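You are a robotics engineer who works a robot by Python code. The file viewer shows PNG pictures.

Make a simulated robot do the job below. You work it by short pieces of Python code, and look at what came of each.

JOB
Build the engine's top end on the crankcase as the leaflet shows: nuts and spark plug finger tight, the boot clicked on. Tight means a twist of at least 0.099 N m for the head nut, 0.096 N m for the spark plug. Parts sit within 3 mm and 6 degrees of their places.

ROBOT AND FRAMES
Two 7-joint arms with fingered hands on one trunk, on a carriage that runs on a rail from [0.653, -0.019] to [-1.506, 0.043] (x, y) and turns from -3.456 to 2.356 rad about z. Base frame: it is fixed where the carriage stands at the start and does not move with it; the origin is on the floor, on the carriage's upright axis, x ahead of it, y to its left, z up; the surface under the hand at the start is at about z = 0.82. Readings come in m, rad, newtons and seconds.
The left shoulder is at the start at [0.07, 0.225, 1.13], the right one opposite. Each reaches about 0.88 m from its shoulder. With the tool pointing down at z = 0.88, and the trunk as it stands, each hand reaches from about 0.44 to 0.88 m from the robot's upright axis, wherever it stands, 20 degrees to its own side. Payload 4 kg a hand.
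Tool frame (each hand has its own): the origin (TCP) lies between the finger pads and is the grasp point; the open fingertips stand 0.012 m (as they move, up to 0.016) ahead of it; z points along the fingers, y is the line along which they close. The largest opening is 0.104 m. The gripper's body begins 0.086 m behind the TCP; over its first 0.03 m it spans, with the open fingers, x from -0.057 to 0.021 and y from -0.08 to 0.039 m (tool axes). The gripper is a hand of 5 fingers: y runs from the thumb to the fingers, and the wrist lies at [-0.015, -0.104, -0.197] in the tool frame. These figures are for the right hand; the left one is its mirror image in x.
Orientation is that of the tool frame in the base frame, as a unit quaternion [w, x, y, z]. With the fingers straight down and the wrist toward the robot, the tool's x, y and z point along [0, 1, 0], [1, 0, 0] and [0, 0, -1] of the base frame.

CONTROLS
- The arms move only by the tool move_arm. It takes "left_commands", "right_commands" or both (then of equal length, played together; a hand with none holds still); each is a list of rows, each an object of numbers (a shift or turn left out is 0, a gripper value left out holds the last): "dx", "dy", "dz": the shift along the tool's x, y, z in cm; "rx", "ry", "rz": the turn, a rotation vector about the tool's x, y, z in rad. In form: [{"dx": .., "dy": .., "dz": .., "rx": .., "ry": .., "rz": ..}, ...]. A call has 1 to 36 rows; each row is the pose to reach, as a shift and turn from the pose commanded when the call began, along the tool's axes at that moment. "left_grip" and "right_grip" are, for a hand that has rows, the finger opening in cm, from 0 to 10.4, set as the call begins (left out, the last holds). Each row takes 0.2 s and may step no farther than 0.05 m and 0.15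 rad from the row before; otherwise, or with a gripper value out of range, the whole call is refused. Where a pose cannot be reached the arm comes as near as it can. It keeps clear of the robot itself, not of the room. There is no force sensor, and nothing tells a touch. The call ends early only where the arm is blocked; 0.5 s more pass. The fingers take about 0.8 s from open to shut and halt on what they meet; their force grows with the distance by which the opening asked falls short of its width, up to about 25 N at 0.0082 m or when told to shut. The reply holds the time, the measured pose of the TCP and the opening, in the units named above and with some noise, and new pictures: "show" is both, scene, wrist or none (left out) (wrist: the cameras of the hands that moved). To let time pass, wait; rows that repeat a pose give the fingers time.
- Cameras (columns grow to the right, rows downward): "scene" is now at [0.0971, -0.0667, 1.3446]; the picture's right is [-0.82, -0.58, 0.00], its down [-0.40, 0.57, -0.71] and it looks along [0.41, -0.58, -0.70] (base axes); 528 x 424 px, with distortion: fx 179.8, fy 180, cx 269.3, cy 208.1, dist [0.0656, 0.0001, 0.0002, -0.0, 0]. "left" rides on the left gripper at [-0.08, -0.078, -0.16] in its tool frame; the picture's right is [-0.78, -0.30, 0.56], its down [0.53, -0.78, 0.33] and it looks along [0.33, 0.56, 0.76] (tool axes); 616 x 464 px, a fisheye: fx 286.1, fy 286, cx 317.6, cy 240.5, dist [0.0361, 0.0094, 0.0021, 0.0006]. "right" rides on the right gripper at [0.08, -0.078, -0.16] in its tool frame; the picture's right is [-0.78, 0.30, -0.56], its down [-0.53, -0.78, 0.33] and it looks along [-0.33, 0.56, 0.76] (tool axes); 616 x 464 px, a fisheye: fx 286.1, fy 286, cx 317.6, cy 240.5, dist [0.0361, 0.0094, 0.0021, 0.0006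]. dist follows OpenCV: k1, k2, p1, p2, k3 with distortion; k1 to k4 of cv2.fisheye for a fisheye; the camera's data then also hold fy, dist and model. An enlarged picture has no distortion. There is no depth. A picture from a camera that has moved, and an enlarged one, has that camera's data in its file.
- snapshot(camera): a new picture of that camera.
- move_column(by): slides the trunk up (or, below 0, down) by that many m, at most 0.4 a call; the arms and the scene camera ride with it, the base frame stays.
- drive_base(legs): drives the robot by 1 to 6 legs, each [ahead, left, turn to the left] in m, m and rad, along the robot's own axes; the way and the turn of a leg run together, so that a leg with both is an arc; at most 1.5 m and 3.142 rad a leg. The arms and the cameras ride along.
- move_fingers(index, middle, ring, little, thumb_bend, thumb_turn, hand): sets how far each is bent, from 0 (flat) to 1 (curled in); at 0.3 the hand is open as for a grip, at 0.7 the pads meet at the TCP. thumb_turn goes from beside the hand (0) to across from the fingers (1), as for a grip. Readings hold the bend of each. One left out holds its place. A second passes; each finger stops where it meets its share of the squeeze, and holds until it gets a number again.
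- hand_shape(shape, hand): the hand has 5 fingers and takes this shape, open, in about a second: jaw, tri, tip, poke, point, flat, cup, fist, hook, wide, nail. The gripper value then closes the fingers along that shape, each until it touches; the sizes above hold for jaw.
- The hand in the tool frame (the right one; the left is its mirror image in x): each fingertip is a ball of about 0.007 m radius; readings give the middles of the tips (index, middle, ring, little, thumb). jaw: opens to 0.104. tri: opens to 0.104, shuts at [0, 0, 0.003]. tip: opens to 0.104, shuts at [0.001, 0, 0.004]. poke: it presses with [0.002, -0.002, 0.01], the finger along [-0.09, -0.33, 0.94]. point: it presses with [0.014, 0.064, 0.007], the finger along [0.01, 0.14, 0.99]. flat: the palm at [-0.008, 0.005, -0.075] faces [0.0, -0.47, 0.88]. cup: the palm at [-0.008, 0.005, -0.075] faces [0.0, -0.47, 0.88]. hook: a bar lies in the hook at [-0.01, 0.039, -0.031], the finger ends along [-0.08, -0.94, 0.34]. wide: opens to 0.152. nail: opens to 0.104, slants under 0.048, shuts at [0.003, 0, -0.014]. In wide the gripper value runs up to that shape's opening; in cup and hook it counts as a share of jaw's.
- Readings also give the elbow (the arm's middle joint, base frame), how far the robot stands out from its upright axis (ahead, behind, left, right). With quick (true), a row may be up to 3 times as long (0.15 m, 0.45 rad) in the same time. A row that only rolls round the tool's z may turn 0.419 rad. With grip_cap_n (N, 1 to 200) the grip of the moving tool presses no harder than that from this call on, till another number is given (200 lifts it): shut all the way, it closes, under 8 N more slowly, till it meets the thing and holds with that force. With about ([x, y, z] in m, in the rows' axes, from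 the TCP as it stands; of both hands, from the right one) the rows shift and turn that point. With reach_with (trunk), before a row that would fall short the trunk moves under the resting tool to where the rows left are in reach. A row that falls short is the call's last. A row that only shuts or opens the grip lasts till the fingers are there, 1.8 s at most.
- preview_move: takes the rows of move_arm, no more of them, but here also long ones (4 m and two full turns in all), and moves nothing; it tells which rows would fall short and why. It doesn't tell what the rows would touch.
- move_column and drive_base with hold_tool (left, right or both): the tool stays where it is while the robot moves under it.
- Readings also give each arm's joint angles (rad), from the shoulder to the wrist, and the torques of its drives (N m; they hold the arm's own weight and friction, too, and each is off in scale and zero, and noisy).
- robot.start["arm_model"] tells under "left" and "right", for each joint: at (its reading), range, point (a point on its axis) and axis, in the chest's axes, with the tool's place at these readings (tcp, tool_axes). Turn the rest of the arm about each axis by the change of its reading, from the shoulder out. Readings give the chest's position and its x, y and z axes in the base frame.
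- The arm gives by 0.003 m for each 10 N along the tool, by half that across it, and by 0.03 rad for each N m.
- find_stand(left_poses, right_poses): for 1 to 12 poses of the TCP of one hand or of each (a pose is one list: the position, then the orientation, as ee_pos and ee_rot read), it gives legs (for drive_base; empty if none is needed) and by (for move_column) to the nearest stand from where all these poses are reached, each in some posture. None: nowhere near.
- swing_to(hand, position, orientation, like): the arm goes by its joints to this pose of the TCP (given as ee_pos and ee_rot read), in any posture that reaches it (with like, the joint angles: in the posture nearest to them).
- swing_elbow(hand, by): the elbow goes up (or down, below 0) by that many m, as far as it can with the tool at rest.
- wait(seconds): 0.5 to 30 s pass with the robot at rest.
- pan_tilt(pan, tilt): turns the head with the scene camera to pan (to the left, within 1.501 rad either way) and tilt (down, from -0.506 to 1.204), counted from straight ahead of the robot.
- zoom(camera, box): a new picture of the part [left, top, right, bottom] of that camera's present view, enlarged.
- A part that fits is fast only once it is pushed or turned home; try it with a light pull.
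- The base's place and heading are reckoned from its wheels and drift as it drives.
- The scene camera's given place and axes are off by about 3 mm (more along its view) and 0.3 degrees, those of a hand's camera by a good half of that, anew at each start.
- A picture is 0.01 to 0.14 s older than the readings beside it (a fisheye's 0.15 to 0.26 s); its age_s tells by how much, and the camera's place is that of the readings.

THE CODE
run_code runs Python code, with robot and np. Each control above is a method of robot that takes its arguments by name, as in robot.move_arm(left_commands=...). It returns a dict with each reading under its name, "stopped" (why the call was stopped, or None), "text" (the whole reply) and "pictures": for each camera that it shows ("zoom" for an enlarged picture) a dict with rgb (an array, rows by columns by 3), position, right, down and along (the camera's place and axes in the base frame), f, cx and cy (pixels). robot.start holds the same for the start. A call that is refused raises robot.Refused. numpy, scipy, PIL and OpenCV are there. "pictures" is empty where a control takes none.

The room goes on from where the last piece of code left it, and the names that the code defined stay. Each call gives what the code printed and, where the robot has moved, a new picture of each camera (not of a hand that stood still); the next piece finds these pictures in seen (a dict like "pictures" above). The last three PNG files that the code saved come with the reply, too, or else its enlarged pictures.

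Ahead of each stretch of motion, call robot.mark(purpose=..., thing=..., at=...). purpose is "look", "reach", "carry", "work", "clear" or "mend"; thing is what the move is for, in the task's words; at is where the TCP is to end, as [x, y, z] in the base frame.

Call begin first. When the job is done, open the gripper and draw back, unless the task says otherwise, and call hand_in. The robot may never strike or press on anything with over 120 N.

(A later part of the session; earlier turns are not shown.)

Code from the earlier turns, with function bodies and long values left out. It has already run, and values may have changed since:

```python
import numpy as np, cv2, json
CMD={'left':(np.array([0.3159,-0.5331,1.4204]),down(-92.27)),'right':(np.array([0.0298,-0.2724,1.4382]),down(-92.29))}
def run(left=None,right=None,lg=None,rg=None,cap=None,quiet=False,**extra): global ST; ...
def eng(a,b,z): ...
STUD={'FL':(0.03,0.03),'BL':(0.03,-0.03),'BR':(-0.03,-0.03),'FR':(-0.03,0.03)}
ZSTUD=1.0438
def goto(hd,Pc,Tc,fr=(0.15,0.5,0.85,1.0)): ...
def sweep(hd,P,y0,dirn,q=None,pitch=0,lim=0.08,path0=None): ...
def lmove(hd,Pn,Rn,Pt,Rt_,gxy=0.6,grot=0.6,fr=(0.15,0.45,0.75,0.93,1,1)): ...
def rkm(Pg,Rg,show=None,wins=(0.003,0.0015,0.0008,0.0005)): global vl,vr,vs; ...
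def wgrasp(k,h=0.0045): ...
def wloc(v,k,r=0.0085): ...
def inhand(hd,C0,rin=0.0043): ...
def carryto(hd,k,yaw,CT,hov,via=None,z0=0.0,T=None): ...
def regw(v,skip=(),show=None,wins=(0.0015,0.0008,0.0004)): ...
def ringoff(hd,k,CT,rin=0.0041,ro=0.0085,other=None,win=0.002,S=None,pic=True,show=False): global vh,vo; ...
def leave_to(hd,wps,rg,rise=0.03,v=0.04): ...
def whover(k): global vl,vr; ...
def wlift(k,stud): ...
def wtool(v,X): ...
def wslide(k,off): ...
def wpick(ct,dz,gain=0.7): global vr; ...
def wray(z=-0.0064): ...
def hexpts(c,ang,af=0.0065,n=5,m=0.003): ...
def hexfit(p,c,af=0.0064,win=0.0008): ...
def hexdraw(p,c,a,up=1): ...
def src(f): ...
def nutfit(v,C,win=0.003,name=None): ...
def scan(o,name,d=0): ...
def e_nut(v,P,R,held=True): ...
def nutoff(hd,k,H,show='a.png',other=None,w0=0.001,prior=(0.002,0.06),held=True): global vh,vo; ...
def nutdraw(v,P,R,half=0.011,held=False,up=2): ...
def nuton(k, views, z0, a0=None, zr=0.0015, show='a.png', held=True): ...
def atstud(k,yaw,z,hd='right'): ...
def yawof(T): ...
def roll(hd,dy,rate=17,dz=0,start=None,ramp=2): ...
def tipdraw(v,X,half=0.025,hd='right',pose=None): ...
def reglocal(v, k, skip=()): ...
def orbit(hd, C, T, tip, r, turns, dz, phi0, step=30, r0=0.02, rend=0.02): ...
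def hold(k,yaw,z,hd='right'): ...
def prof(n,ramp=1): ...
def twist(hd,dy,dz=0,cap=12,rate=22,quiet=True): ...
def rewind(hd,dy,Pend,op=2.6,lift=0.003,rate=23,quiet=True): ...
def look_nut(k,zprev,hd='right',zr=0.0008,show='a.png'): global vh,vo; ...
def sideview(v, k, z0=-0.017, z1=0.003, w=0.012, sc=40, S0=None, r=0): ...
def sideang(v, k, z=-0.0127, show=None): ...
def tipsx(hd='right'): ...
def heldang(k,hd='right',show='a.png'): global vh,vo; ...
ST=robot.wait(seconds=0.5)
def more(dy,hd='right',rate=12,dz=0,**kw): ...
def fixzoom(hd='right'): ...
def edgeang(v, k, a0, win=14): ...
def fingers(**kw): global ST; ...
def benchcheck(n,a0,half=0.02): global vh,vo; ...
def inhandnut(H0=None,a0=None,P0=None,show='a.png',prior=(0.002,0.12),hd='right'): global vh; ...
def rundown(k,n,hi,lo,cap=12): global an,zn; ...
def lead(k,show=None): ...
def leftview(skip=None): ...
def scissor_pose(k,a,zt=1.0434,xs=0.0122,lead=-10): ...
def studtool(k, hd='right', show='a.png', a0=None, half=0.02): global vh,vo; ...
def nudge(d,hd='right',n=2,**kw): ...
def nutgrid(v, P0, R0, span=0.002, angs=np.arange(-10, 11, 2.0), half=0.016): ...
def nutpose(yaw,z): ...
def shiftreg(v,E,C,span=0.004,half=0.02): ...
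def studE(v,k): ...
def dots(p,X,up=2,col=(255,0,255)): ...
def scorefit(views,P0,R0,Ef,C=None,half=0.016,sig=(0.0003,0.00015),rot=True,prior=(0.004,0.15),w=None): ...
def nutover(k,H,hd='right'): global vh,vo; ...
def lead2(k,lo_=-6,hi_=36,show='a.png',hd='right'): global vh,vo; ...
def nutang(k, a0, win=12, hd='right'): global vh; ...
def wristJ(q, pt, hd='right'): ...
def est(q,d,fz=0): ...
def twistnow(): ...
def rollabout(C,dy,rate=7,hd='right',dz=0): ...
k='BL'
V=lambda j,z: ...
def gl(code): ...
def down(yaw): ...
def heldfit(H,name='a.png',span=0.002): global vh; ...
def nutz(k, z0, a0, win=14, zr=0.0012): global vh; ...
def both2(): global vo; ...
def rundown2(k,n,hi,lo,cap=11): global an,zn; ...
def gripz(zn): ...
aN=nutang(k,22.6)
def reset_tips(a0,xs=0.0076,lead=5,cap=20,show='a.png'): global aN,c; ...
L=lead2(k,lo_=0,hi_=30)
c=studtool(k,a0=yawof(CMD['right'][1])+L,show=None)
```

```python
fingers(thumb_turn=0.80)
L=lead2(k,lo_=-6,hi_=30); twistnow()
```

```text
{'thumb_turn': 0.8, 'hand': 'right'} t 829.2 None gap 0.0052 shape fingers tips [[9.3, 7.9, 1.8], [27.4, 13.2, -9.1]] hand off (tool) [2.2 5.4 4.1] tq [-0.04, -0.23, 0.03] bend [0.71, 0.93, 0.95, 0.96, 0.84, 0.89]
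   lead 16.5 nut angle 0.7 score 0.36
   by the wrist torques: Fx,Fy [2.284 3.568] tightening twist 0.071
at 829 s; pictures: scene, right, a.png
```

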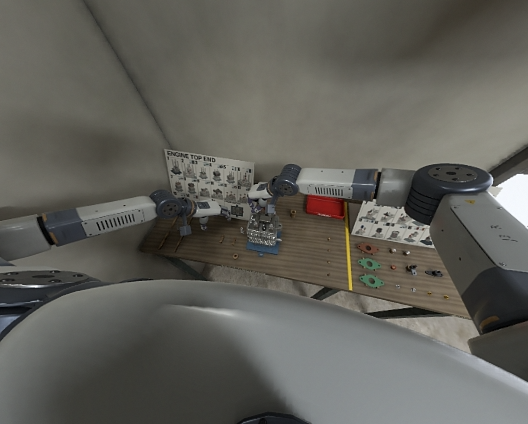

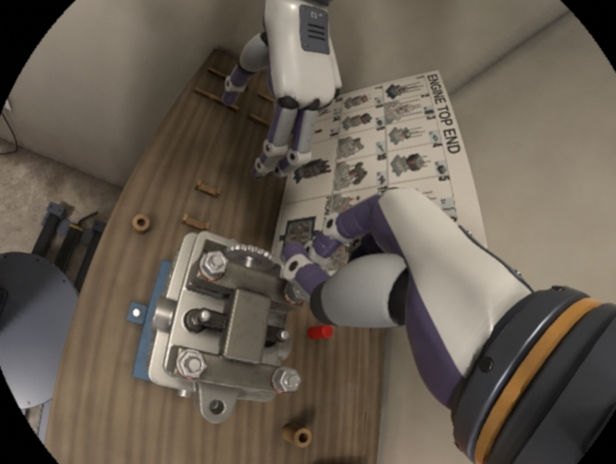

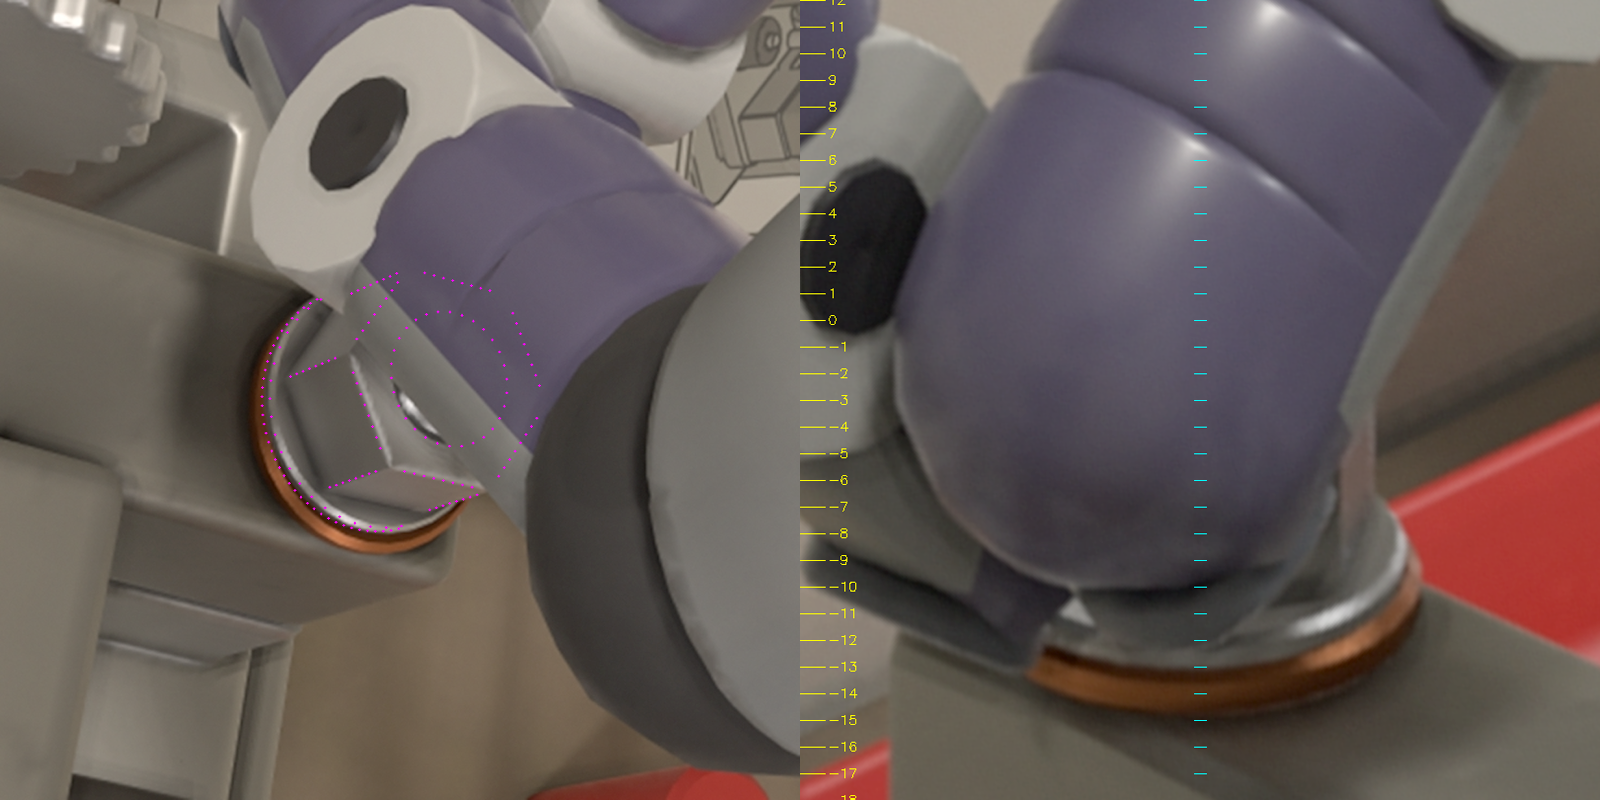

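```python
reset_tips(1.5,xs=0.0074,lead=8,cap=28)
```

```text
{'index': 0.58, 'thumb_bend': 0.56, 'thumb_turn': 0.84, 'hand': 'right'} t 830.5 None gap 0.0446 shape fingers tips [[6.6, 24.8, 3.0], [21.3, -34.6, 2.4]] hand off (tool) [0.4 1.2 1.5] tq [0.01, 0.3, -0.02] bend [0.58, 0.93, 0.95, 0.96, 0.55, 0.88]
   nut angle 1.7 score 0.398
   nut in tool [7.2 0.5 5.6] lead 17.5 index: along flat 7.9 out 23.0 | thumb: along flat 24.0 out 29.2 score 0.38
{'index': 0.61, 'thumb_bend': 0.61, 'thumb_turn': 0.942, 'hand': 'right'} t 831.5 None gap 0.024 shape fingers tips [[5.5, 19.0, 4.3], [7.7, -20.4, 3.4]] hand off (tool) [0.7 0.9 2.8] tq [0.0, 0.74, 0.14] bend [0.61, 0.93, 0.95, 0.96, 0.61, 0.97]
[-0.13  1.74  0.  ]
   nut in tool [8.1 0.3 2.6] lead 7.8 index: along flat 5.2 out 18.2 | thumb: along flat 2.4 out 20.6 score 0.38
[[5.5, 19.0, 4.3], [7.7, -20.4, 3.4]]
at 832 s; pictures: scene, right, a.png
```

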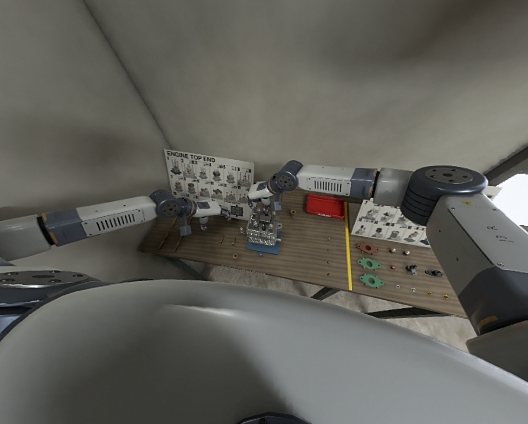

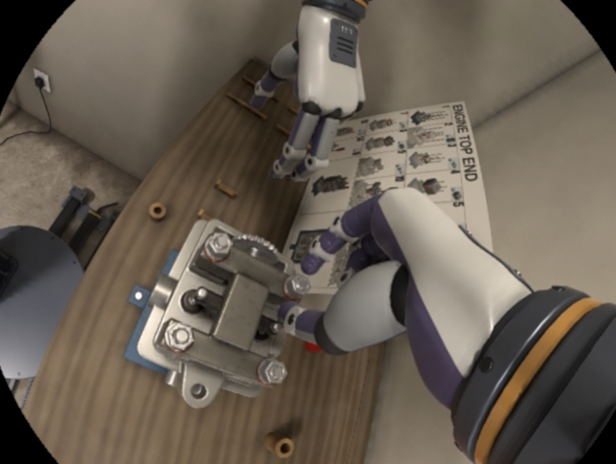

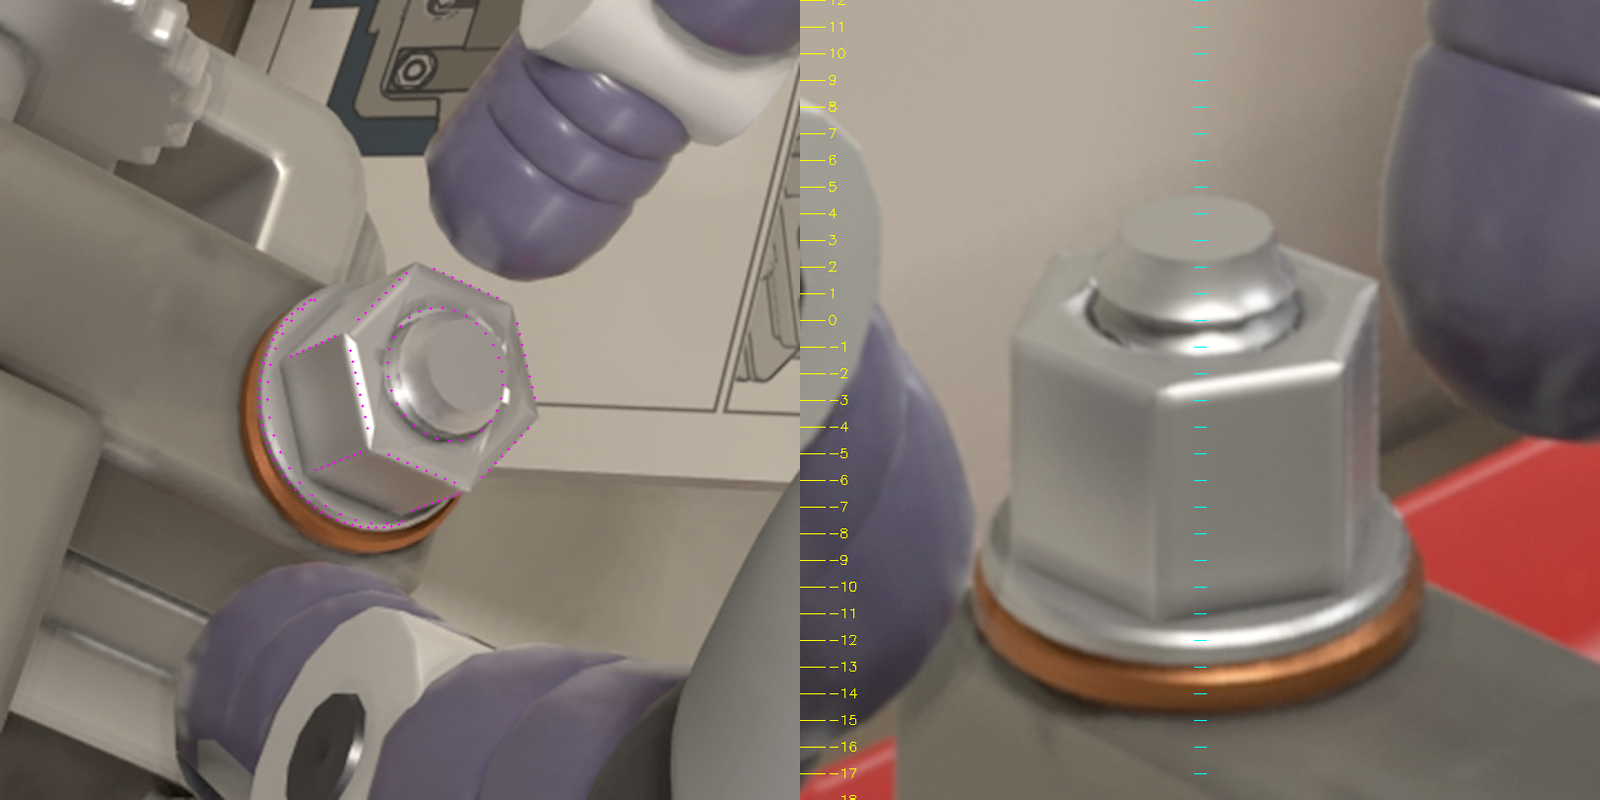

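```python
nudge([1.3,0,0],n=1)
c=studtool(k,a0=aN,show=None)
if c[0]<0.0076:
    TQ0=np.array(ST['right_joint torques'][4:])
    fingers(index=0.78,thumb_bend=0.78)
    L=lead2(k,lo_=-6,hi_=24); twistnow(); c=studtool(k,a0=yawof(CMD['right'][1])+L,show=None)
```

```text
nut in tool [7.1 0.1 3.8] lead 7.9 index: along flat 4.2 out 18.5 | thumb: along flat 3.4 out 20.2 score 0.38
{'index': 0.78, 'thumb_bend': 0.78, 'hand': 'right'} t 834.1 None gap 0.0076 shape fingers tips [[7.8, 14.4, 3.3], [8.8, -8.1, 2.9]] hand off (tool) [-0.3 -1.2  3.3] tq [0.54, 1.22, 0.29] bend [0.65, 0.93, 0.95, 0.96, 0.68, 0.97]
   lead 8.2 nut angle 2.2 score 0.3
   by the wrist torques: Fx,Fy [-1.597 -3.434] tightening twist 0.05
   nut in tool [7.4 2.7 2.1] lead 8.0 index: along flat 1.3 out 11.6 | thumb: along flat 2.9 out 10.5 score 0.3
at 834 s; pictures: scene, right, a.png
```

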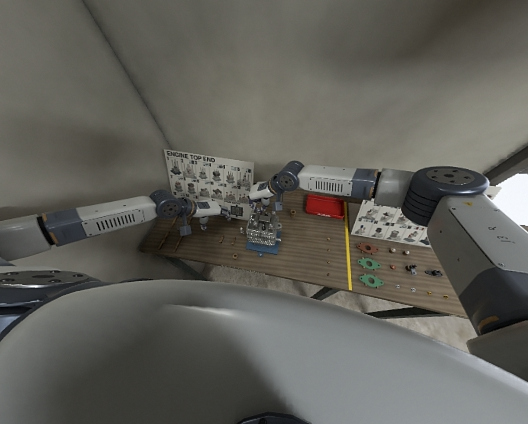

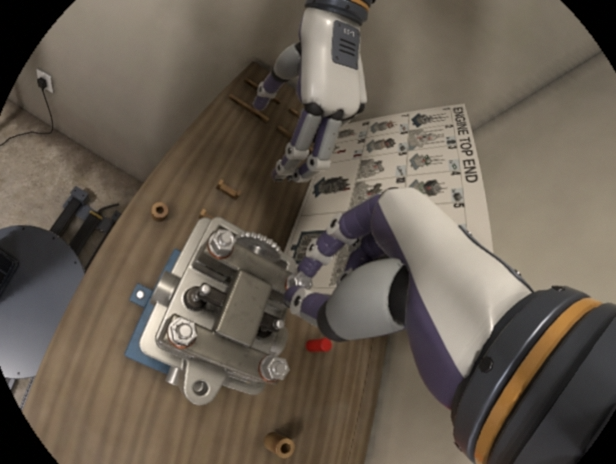

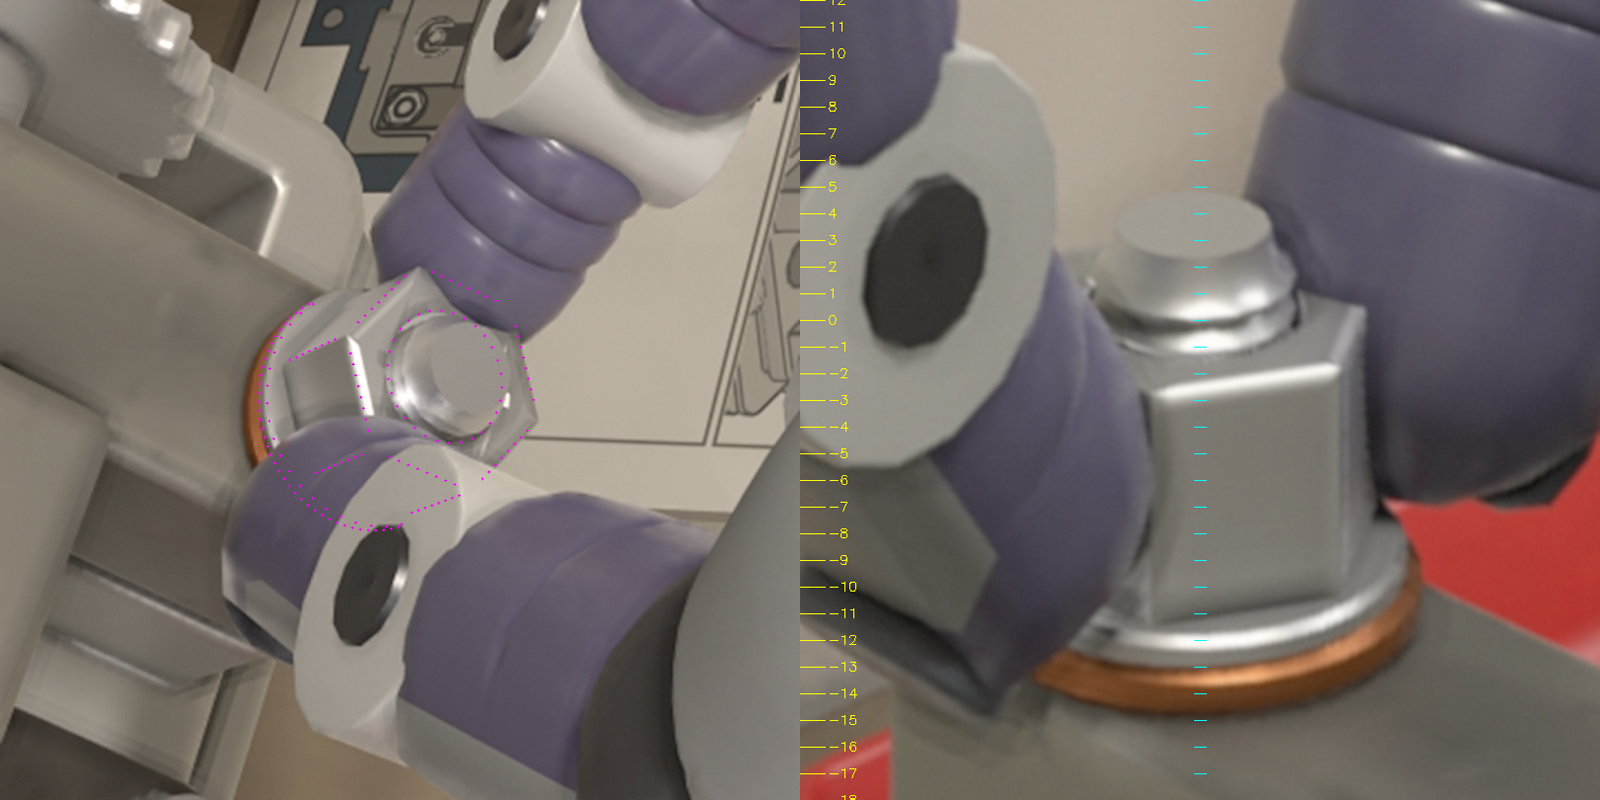

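```python
rollabout(eng(*STUD[k],ZSTUD),-13,rate=13)
L=lead2(k,lo_=6,hi_=33); twistnow(); c=studtool(k,a0=yawof(CMD['right'][1])+L,show=None)
```

```text
yaw -19.3 t 834.8 gap 0.008 tips [[7.5, 14.7, 2.9], [9.4, -8.2, 1.2]] hand off (tool) [-0.5 -2.5  2.3] tq [0.1, 1.3, 0.41] bend [0.65, 0.93, 0.95, 0.96, 0.69, 0.97]
   lead 8.2 nut angle 49.1 score 0.259
   by the wrist torques: Fx,Fy [ 0.34  -3.483] tightening twist 0.286
   nut in tool [7.6 3.7 3.4] lead 8.1 index: along flat 1.7 out 10.9 | thumb: along flat 3.4 out 11.5 score 0.26
at 835 s; pictures: scene, right, a.png
```

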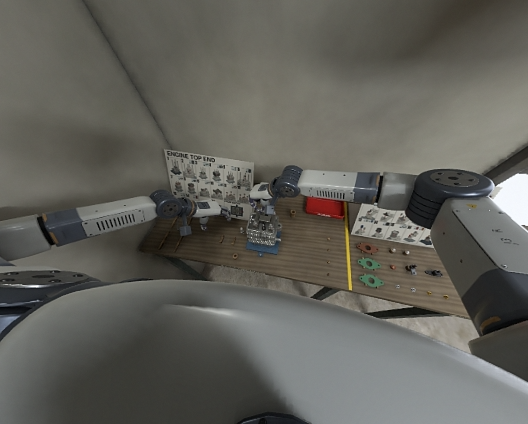

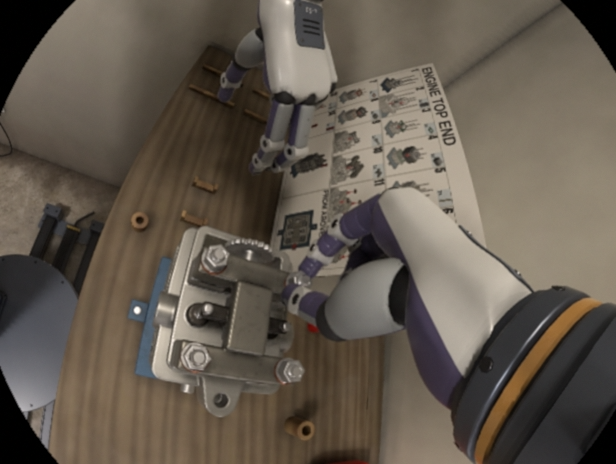

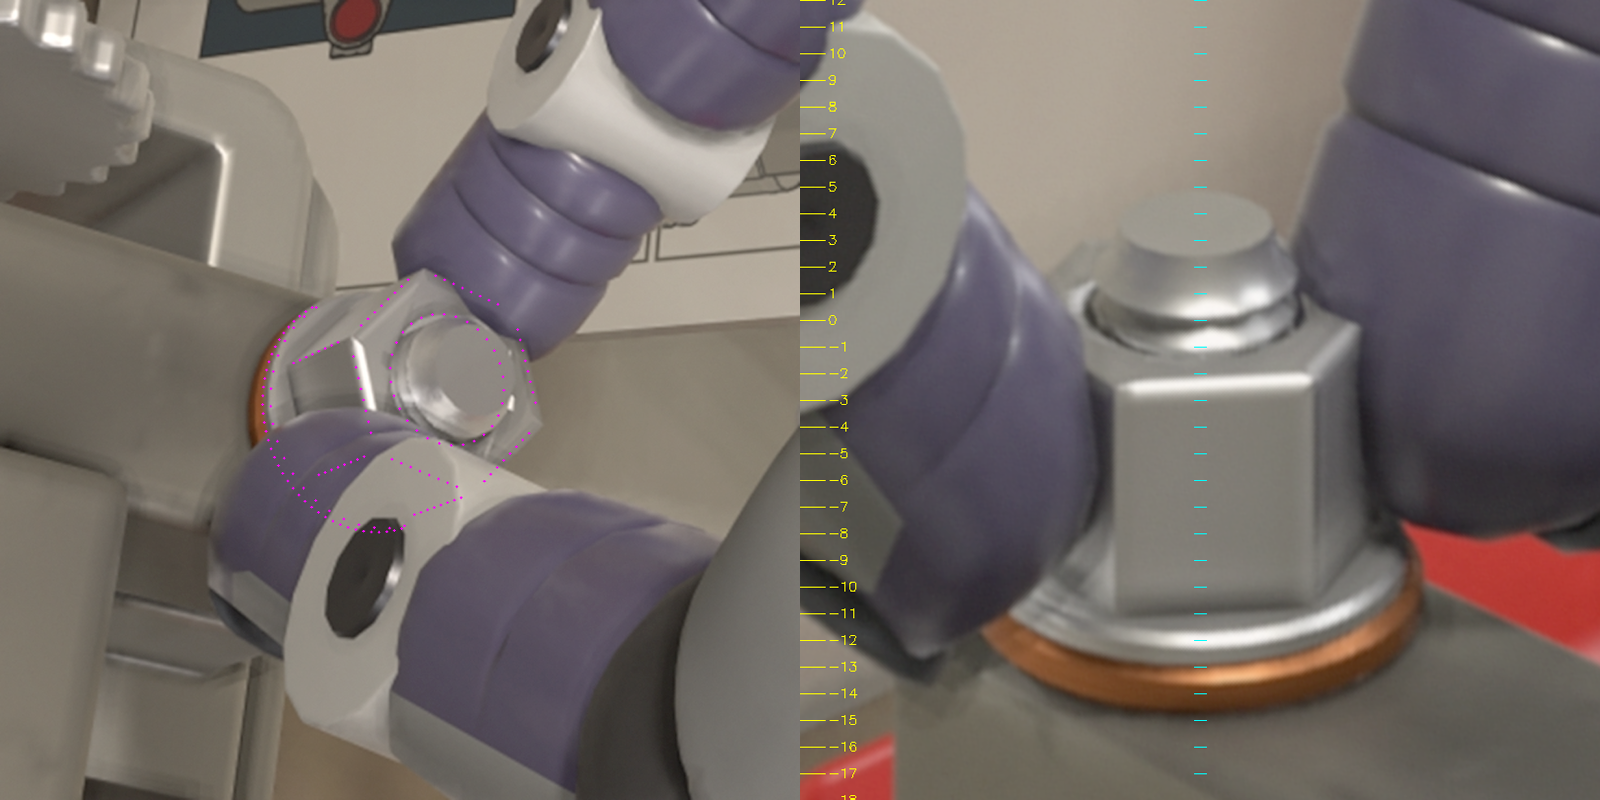

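```python
rollabout(eng(*STUD[k],ZSTUD),-13,rate=13)
L=lead2(k,lo_=0,hi_=33); twistnow(); c=studtool(k,a0=yawof(CMD['right'][1])+L,show=None)
```

```text
yaw -32.3 t 835.7 gap 0.0055 tips [[5.1, 12.1, 3.1], [12.7, -7.3, 2.2]] hand off (tool) [-4.9 -2.6  4. ] tq [0.29, 2.06, 0.64] bend [0.67, 0.93, 0.95, 0.96, 0.69, 0.96]
   lead 21.8 nut angle 49.3 score 0.268
   by the wrist torques: Fx,Fy [-3.539 -6.685] tightening twist 0.327
   nut in tool [12.5  4.3  3.1] lead 21.9 index: along flat 9.8 out 4.5 | thumb: along flat 4.5 out 10.7 score 0.27
at 836 s; pictures: scene, right, a.png
```

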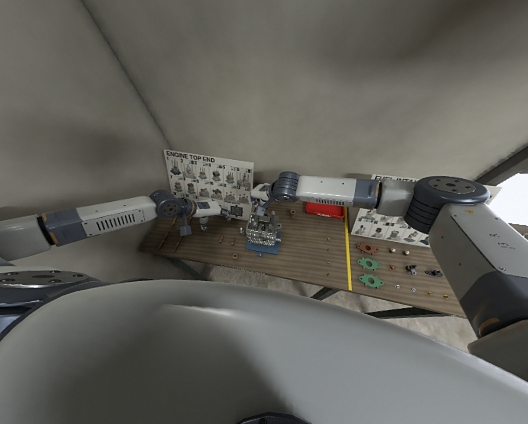

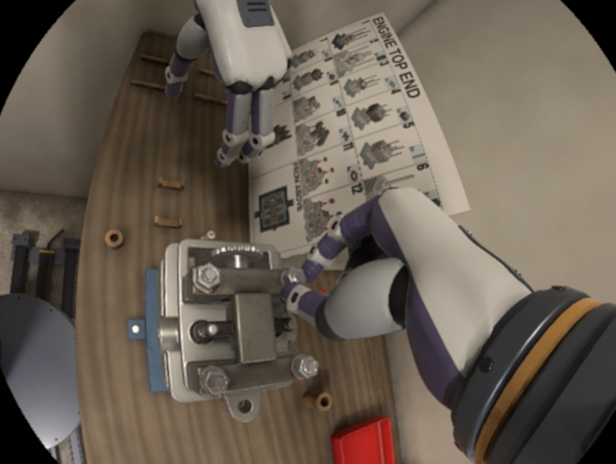

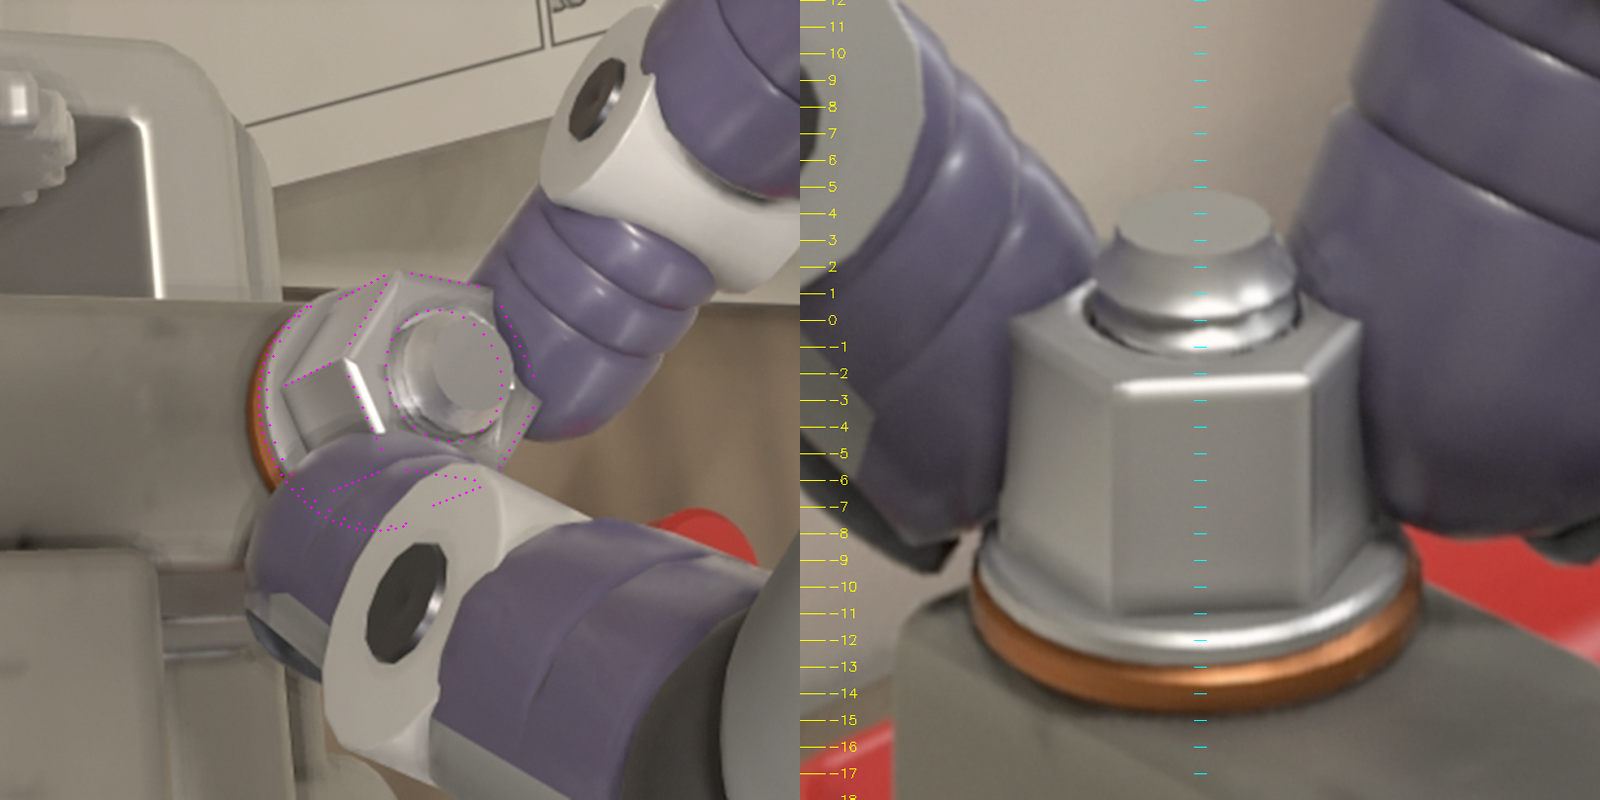

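```python
def reset2(a0,xs=0.0070,lead=6,cap=28,show='a.png',tt=0.942):
    global aN,c
    fingers(index=0.605,thumb_bend=0.60,thumb_turn=tt)
    aN=nutang(k,a0); c=studtool(k,a0=aN,show=None)
    P_,T_=CMD['right']; T2=down(aN-lead); Cn=P_+T_@np.r_[c[:2],0]; P2=Cn-T2@np.array([xs,0.0,0])
    print(np.round(T_.T@(P2-P_)*1000,2))
    n=max(2,int(np.ceil(abs(yawof(T2)-yawof(T_))/7.5))); 
    run(right=goto('right',P2,T2,fr=np.arange(1,n+1)/n),cap=cap,quiet=True)
    c=studtool(k,a0=aN,show=show); print(tipsx())
reset2(-10.7)
```

```text
{'index': 0.605, 'thumb_bend': 0.6, 'thumb_turn': 0.942, 'hand': 'right'} t 837.8 None gap 0.0274 shape fingers tips [[5.8, 20.0, 3.6], [6.7, -22.0, 1.8]] hand off (tool) [ 1.1 -0.5  1.7] tq [0.07, 0.45, 0.07] bend [0.6, 0.93, 0.95, 0.96, 0.58, 0.97]
   nut angle -10.8 score 0.391
   nut in tool [7.2 1.1 4.1] lead 21.5 index: along flat 8.2 out 17.1 | thumb: along flat 8.0 out 21.6 score 0.36
[0.41 2.95 0.  ]
   nut in tool [ 5.7 -0.4  2.5] lead 6.1 index: along flat 2.0 out 20.3 | thumb: along flat 5.0 out 21.1 score 0.37
[[5.8, 20.0, 3.6], [8.4, -21.9, 3.6]]
at 839 s; pictures: scene, right, a.png
```

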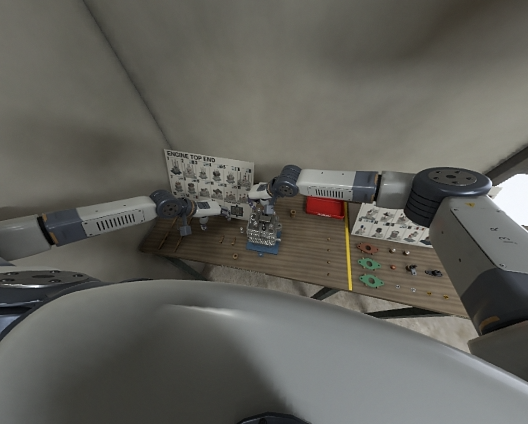

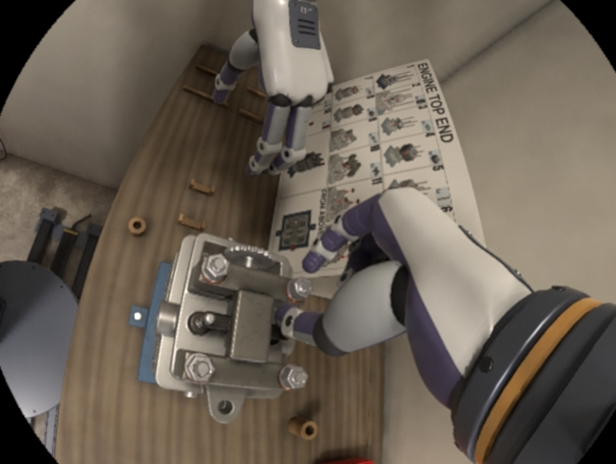

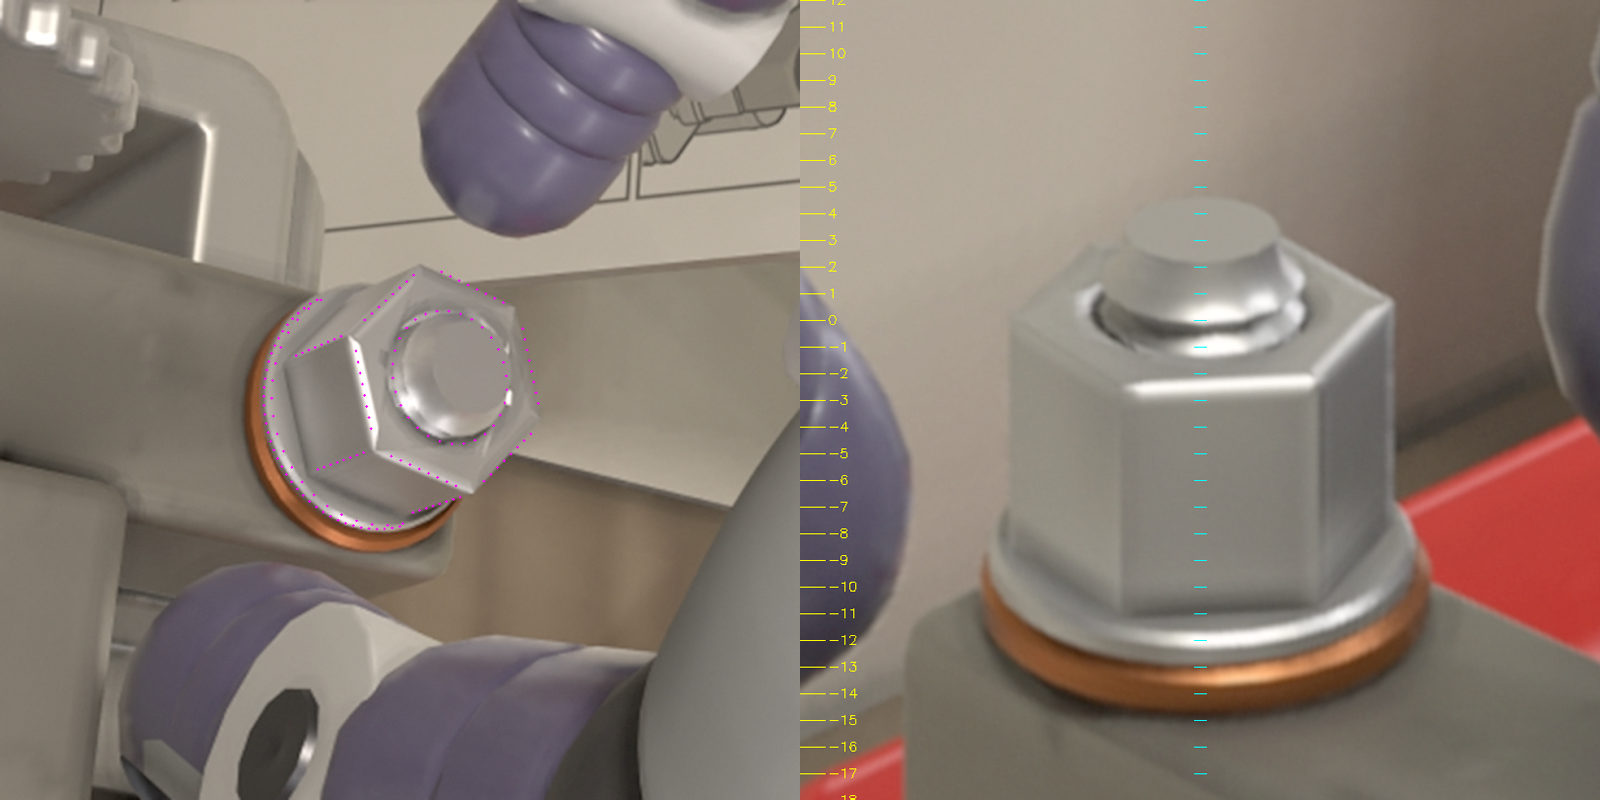

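```python
nudge([-1.3,0,0],n=1)
c=studtool(k,a0=aN,show=None)
def firm(dy=-15):
    global L,c,TQ0
    TQ0=np.array(ST['right_joint torques'][4:])
    fingers(index=0.78,thumb_bend=0.78)
    c=studtool(k,a0=aN,show=None)
    rollabout(eng(*STUD[k],ZSTUD),dy,rate=abs(dy))
    L=lead2(k,lo_=0,hi_=33); twistnow(); c=studtool(k,a0=yawof(CMD['right'][1])+L,show=None)
if 0.006<c[0]<0.0078: firm(-15)
```

```text
nut in tool [ 5.9 -0.8  3.3] lead 6.1 index: along flat 2.3 out 20.7 | thumb: along flat 2.8 out 20.6 score 0.37
at 839 s; pictures: scene, 8396_zoom.png, 8397_zoom.png, 8399_zoom.png
```

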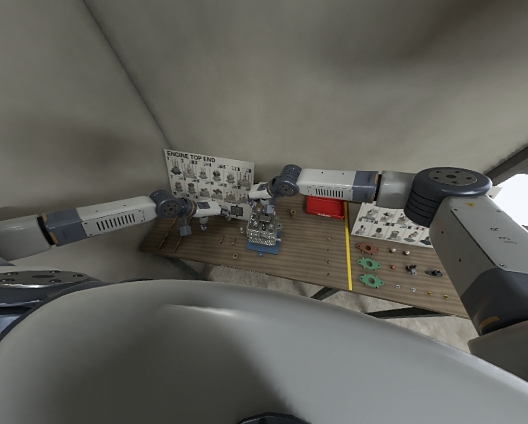

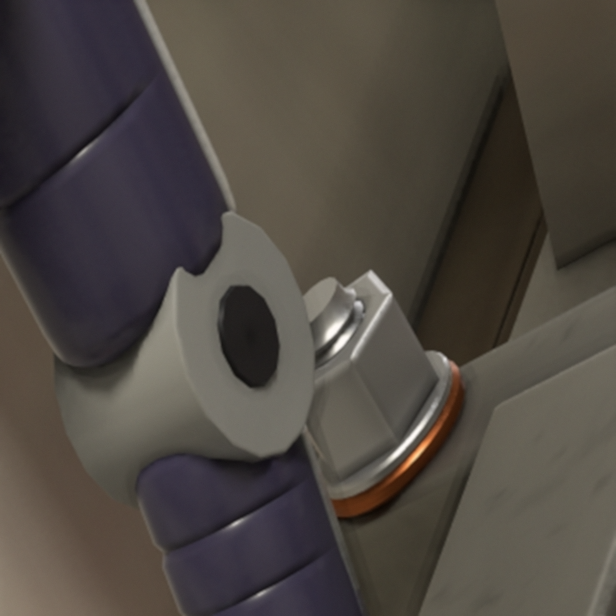

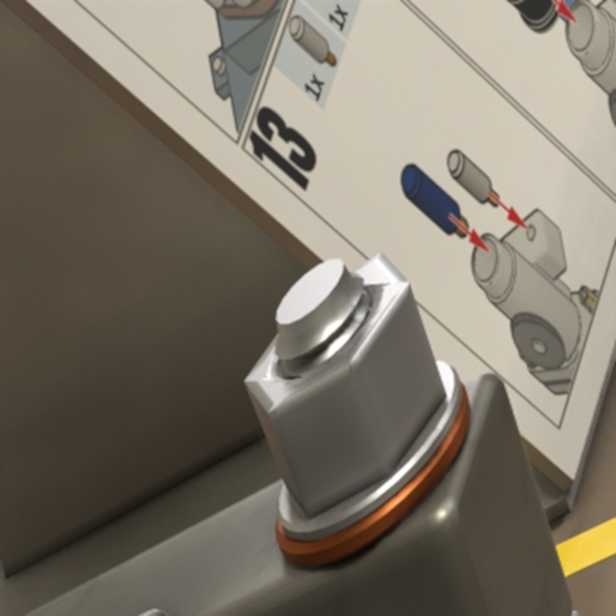

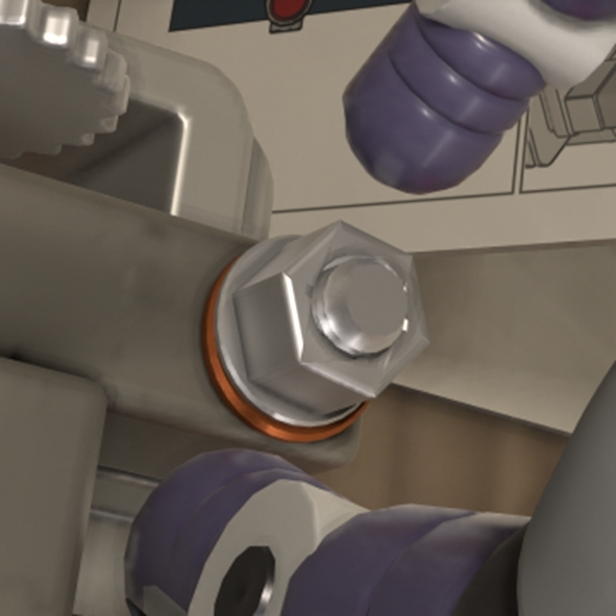

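```python
firm(-16)
```

```text
{'index': 0.78, 'thumb_bend': 0.78, 'hand': 'right'} t 840.6 None gap 0.0072 shape fingers tips [[8.8, 13.9, 3.4], [9.5, -7.9, 2.7]] hand off (tool) [ 0.1 -2.5  4.4] tq [0.35, 1.61, 0.35] bend [0.66, 0.93, 0.95, 0.96, 0.71, 0.97]
   nut in tool [8.6 3.1 2.1] lead 6.2 index: along flat 1.0 out 10.8 | thumb: along flat 2.1 out 10.8 score 0.29
Traceback (most recent call last):
  File "code476", line 1, in <module>
    firm(-16)
    ~~~~^^^^^
  File "code475", line 8, in firm
    rollabout(eng(*STUD[k],ZSTUD),dy,rate=abs(dy))
    ~~~~~~~~~^^^^^^^^^^^^^^^^^^^^^^^^^^^^^^^^^^^^^
  File "code415", line 3, in rollabout
    ok=run(**{hd:[(C+Rz(dy*(i+1)/n)@(P-C)+[0,0,dz*(i+1)/n],Rz(dy*(i+1)/n)@T) for i in range(n)]},quiet=True)
  File "code21", line 52, in run
    ST=robot.move_arm(**kw,**extra)
Refused: row 1 steps farther than a row can; nothing moved
at 841 s; pictures: scene, right, 8409_zoom.png, 8410_zoom.png, 8412_zoom.png
```

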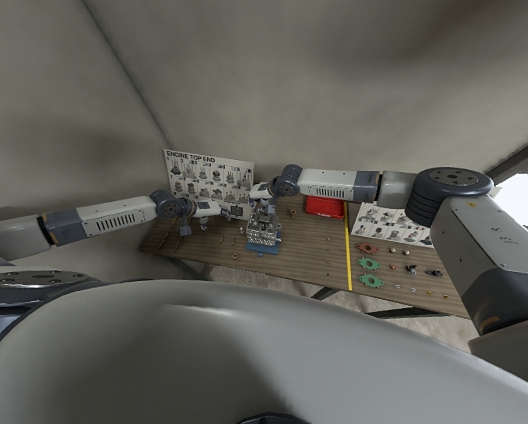

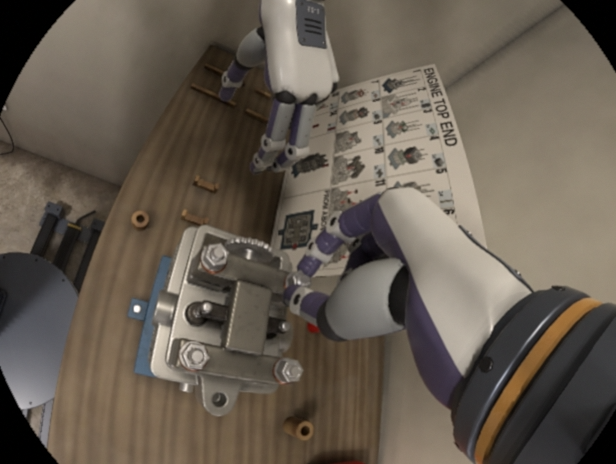

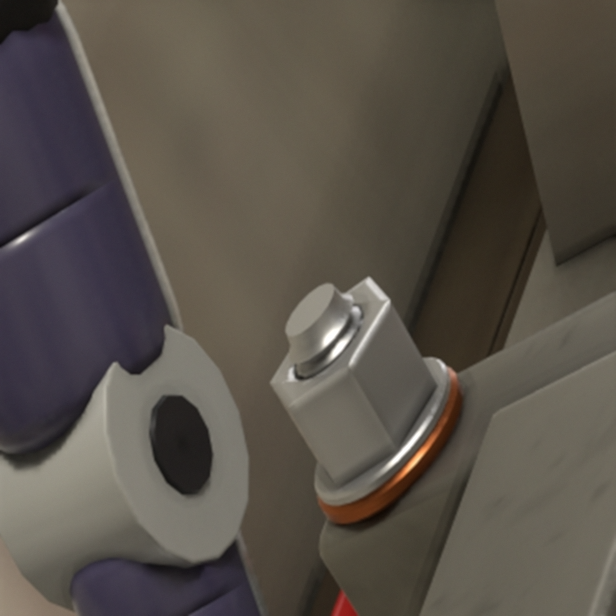

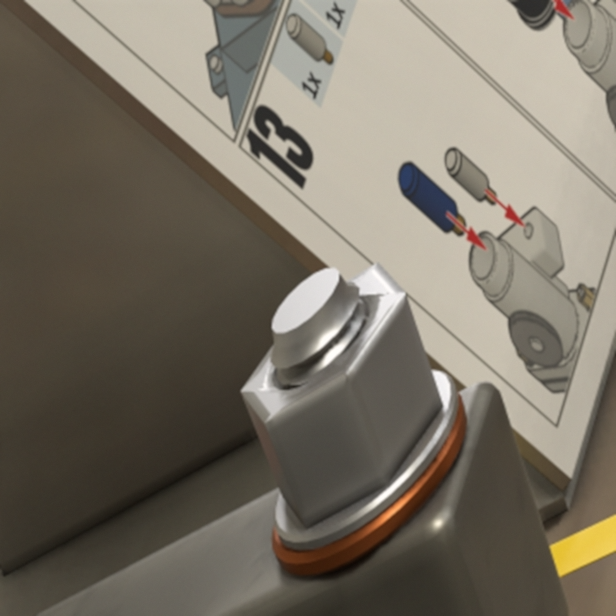

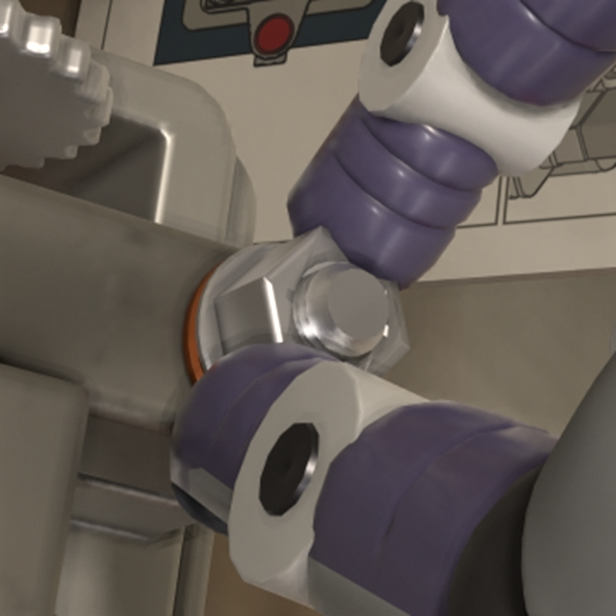

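```python
rollabout(eng(*STUD[k],ZSTUD),-13,rate=13)
L=lead2(k,lo_=0,hi_=33); twistnow(); c=studtool(k,a0=yawof(CMD['right'][1])+L,show=None)
```

```text
yaw -29.8 t 841.3 gap 0.0074 tips [[8.5, 15.3, 2.8], [7.8, -8.2, 3.3]] hand off (tool) [ 0.4 -2.5  4. ] tq [0.06, 1.59, 0.47] bend [0.65, 0.93, 0.95, 0.96, 0.71, 0.98]
   lead 16.5 nut angle 46.9 score 0.284
   by the wrist torques: Fx,Fy [-1.163 -5.16 ] tightening twist 0.368
   nut in tool [8.7 2.9 2.5] lead 16.3 index: along flat 3.7 out 11.9 | thumb: along flat 2.3 out 10.9 score 0.28
at 841 s; pictures: scene, right, a.png
```

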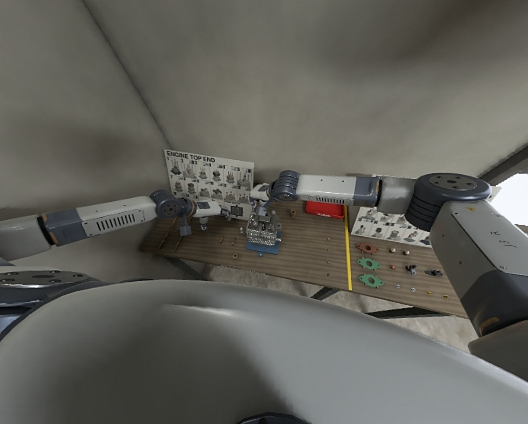

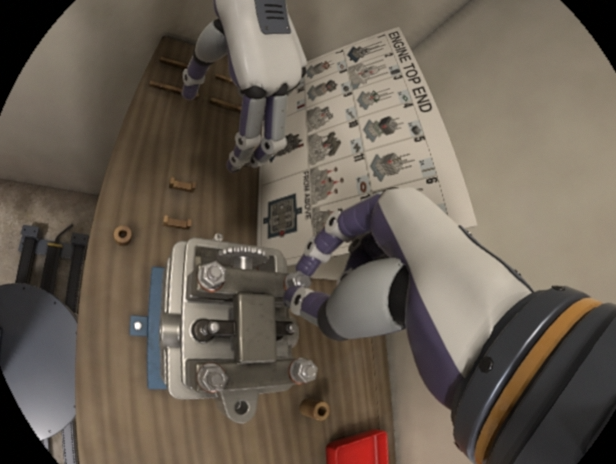

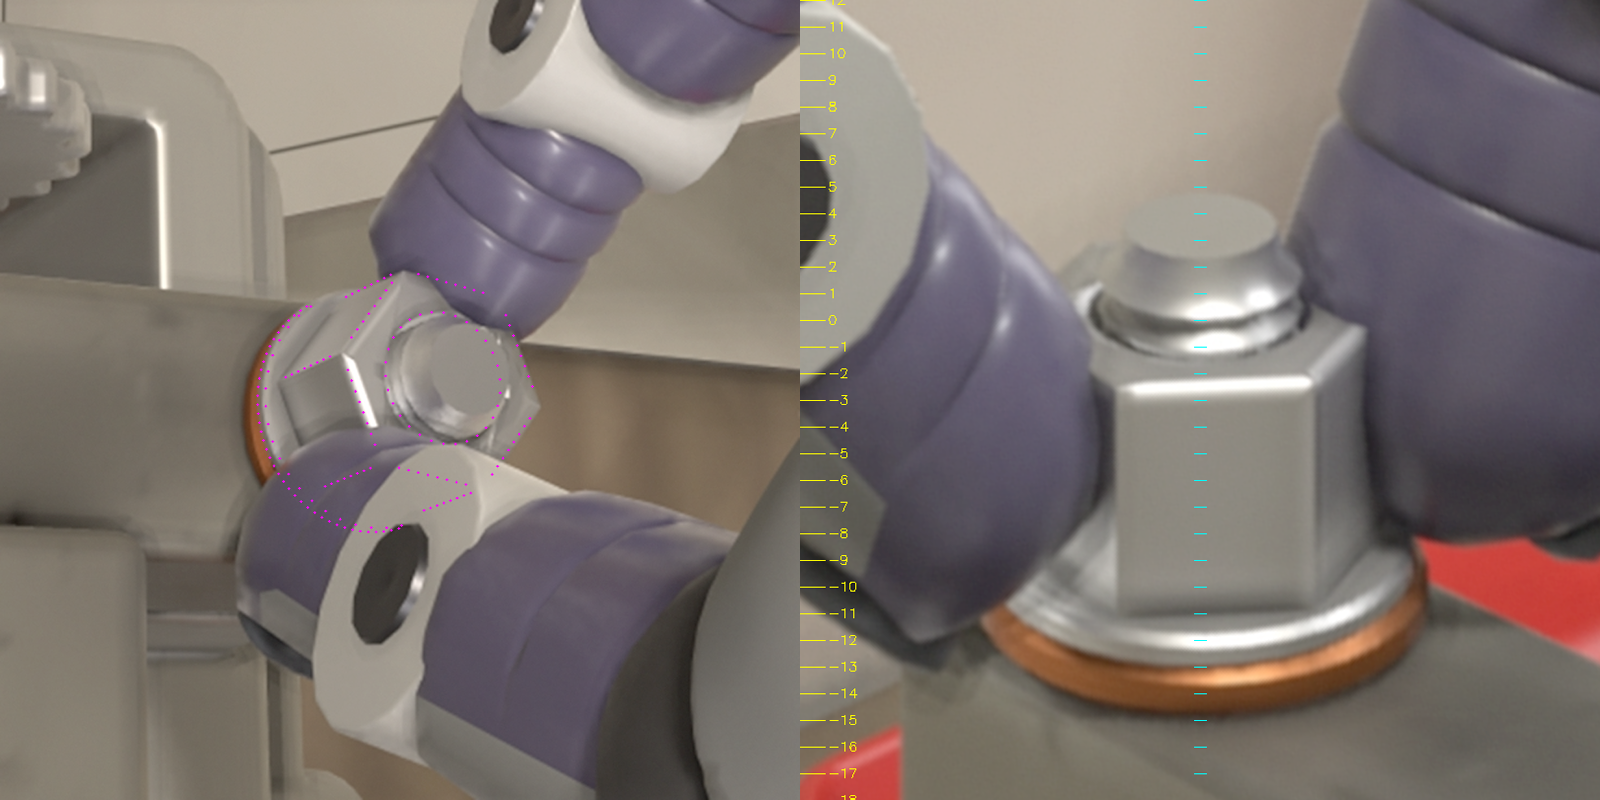

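```python
rollabout(eng(*STUD[k],ZSTUD),-9,rate=13)
L=lead2(k,lo_=9,hi_=39); twistnow(); c=studtool(k,a0=yawof(CMD['right'][1])+L,show=None)
```

```text
yaw -38.8 t 842.0 gap 0.0076 tips [[9.2, 14.0, 2.9], [7.3, -8.2, 2.3]] hand off (tool) [ 1.2 -1.8  3.1] tq [-0.38, 1.46, 0.33] bend [0.65, 0.93, 0.95, 0.96, 0.71, 0.99]
   lead 24.8 nut angle 46.2 score 0.278
   by the wrist torques: Fx,Fy [-0.269 -5.784] tightening twist 0.218
   nut in tool [8.2 3.2 3.2] lead 24.5 index: along flat 3.6 out 10.2 | thumb: along flat 3.9 out 10.8 score 0.26
at 842 s; pictures: scene, right, a.png
```

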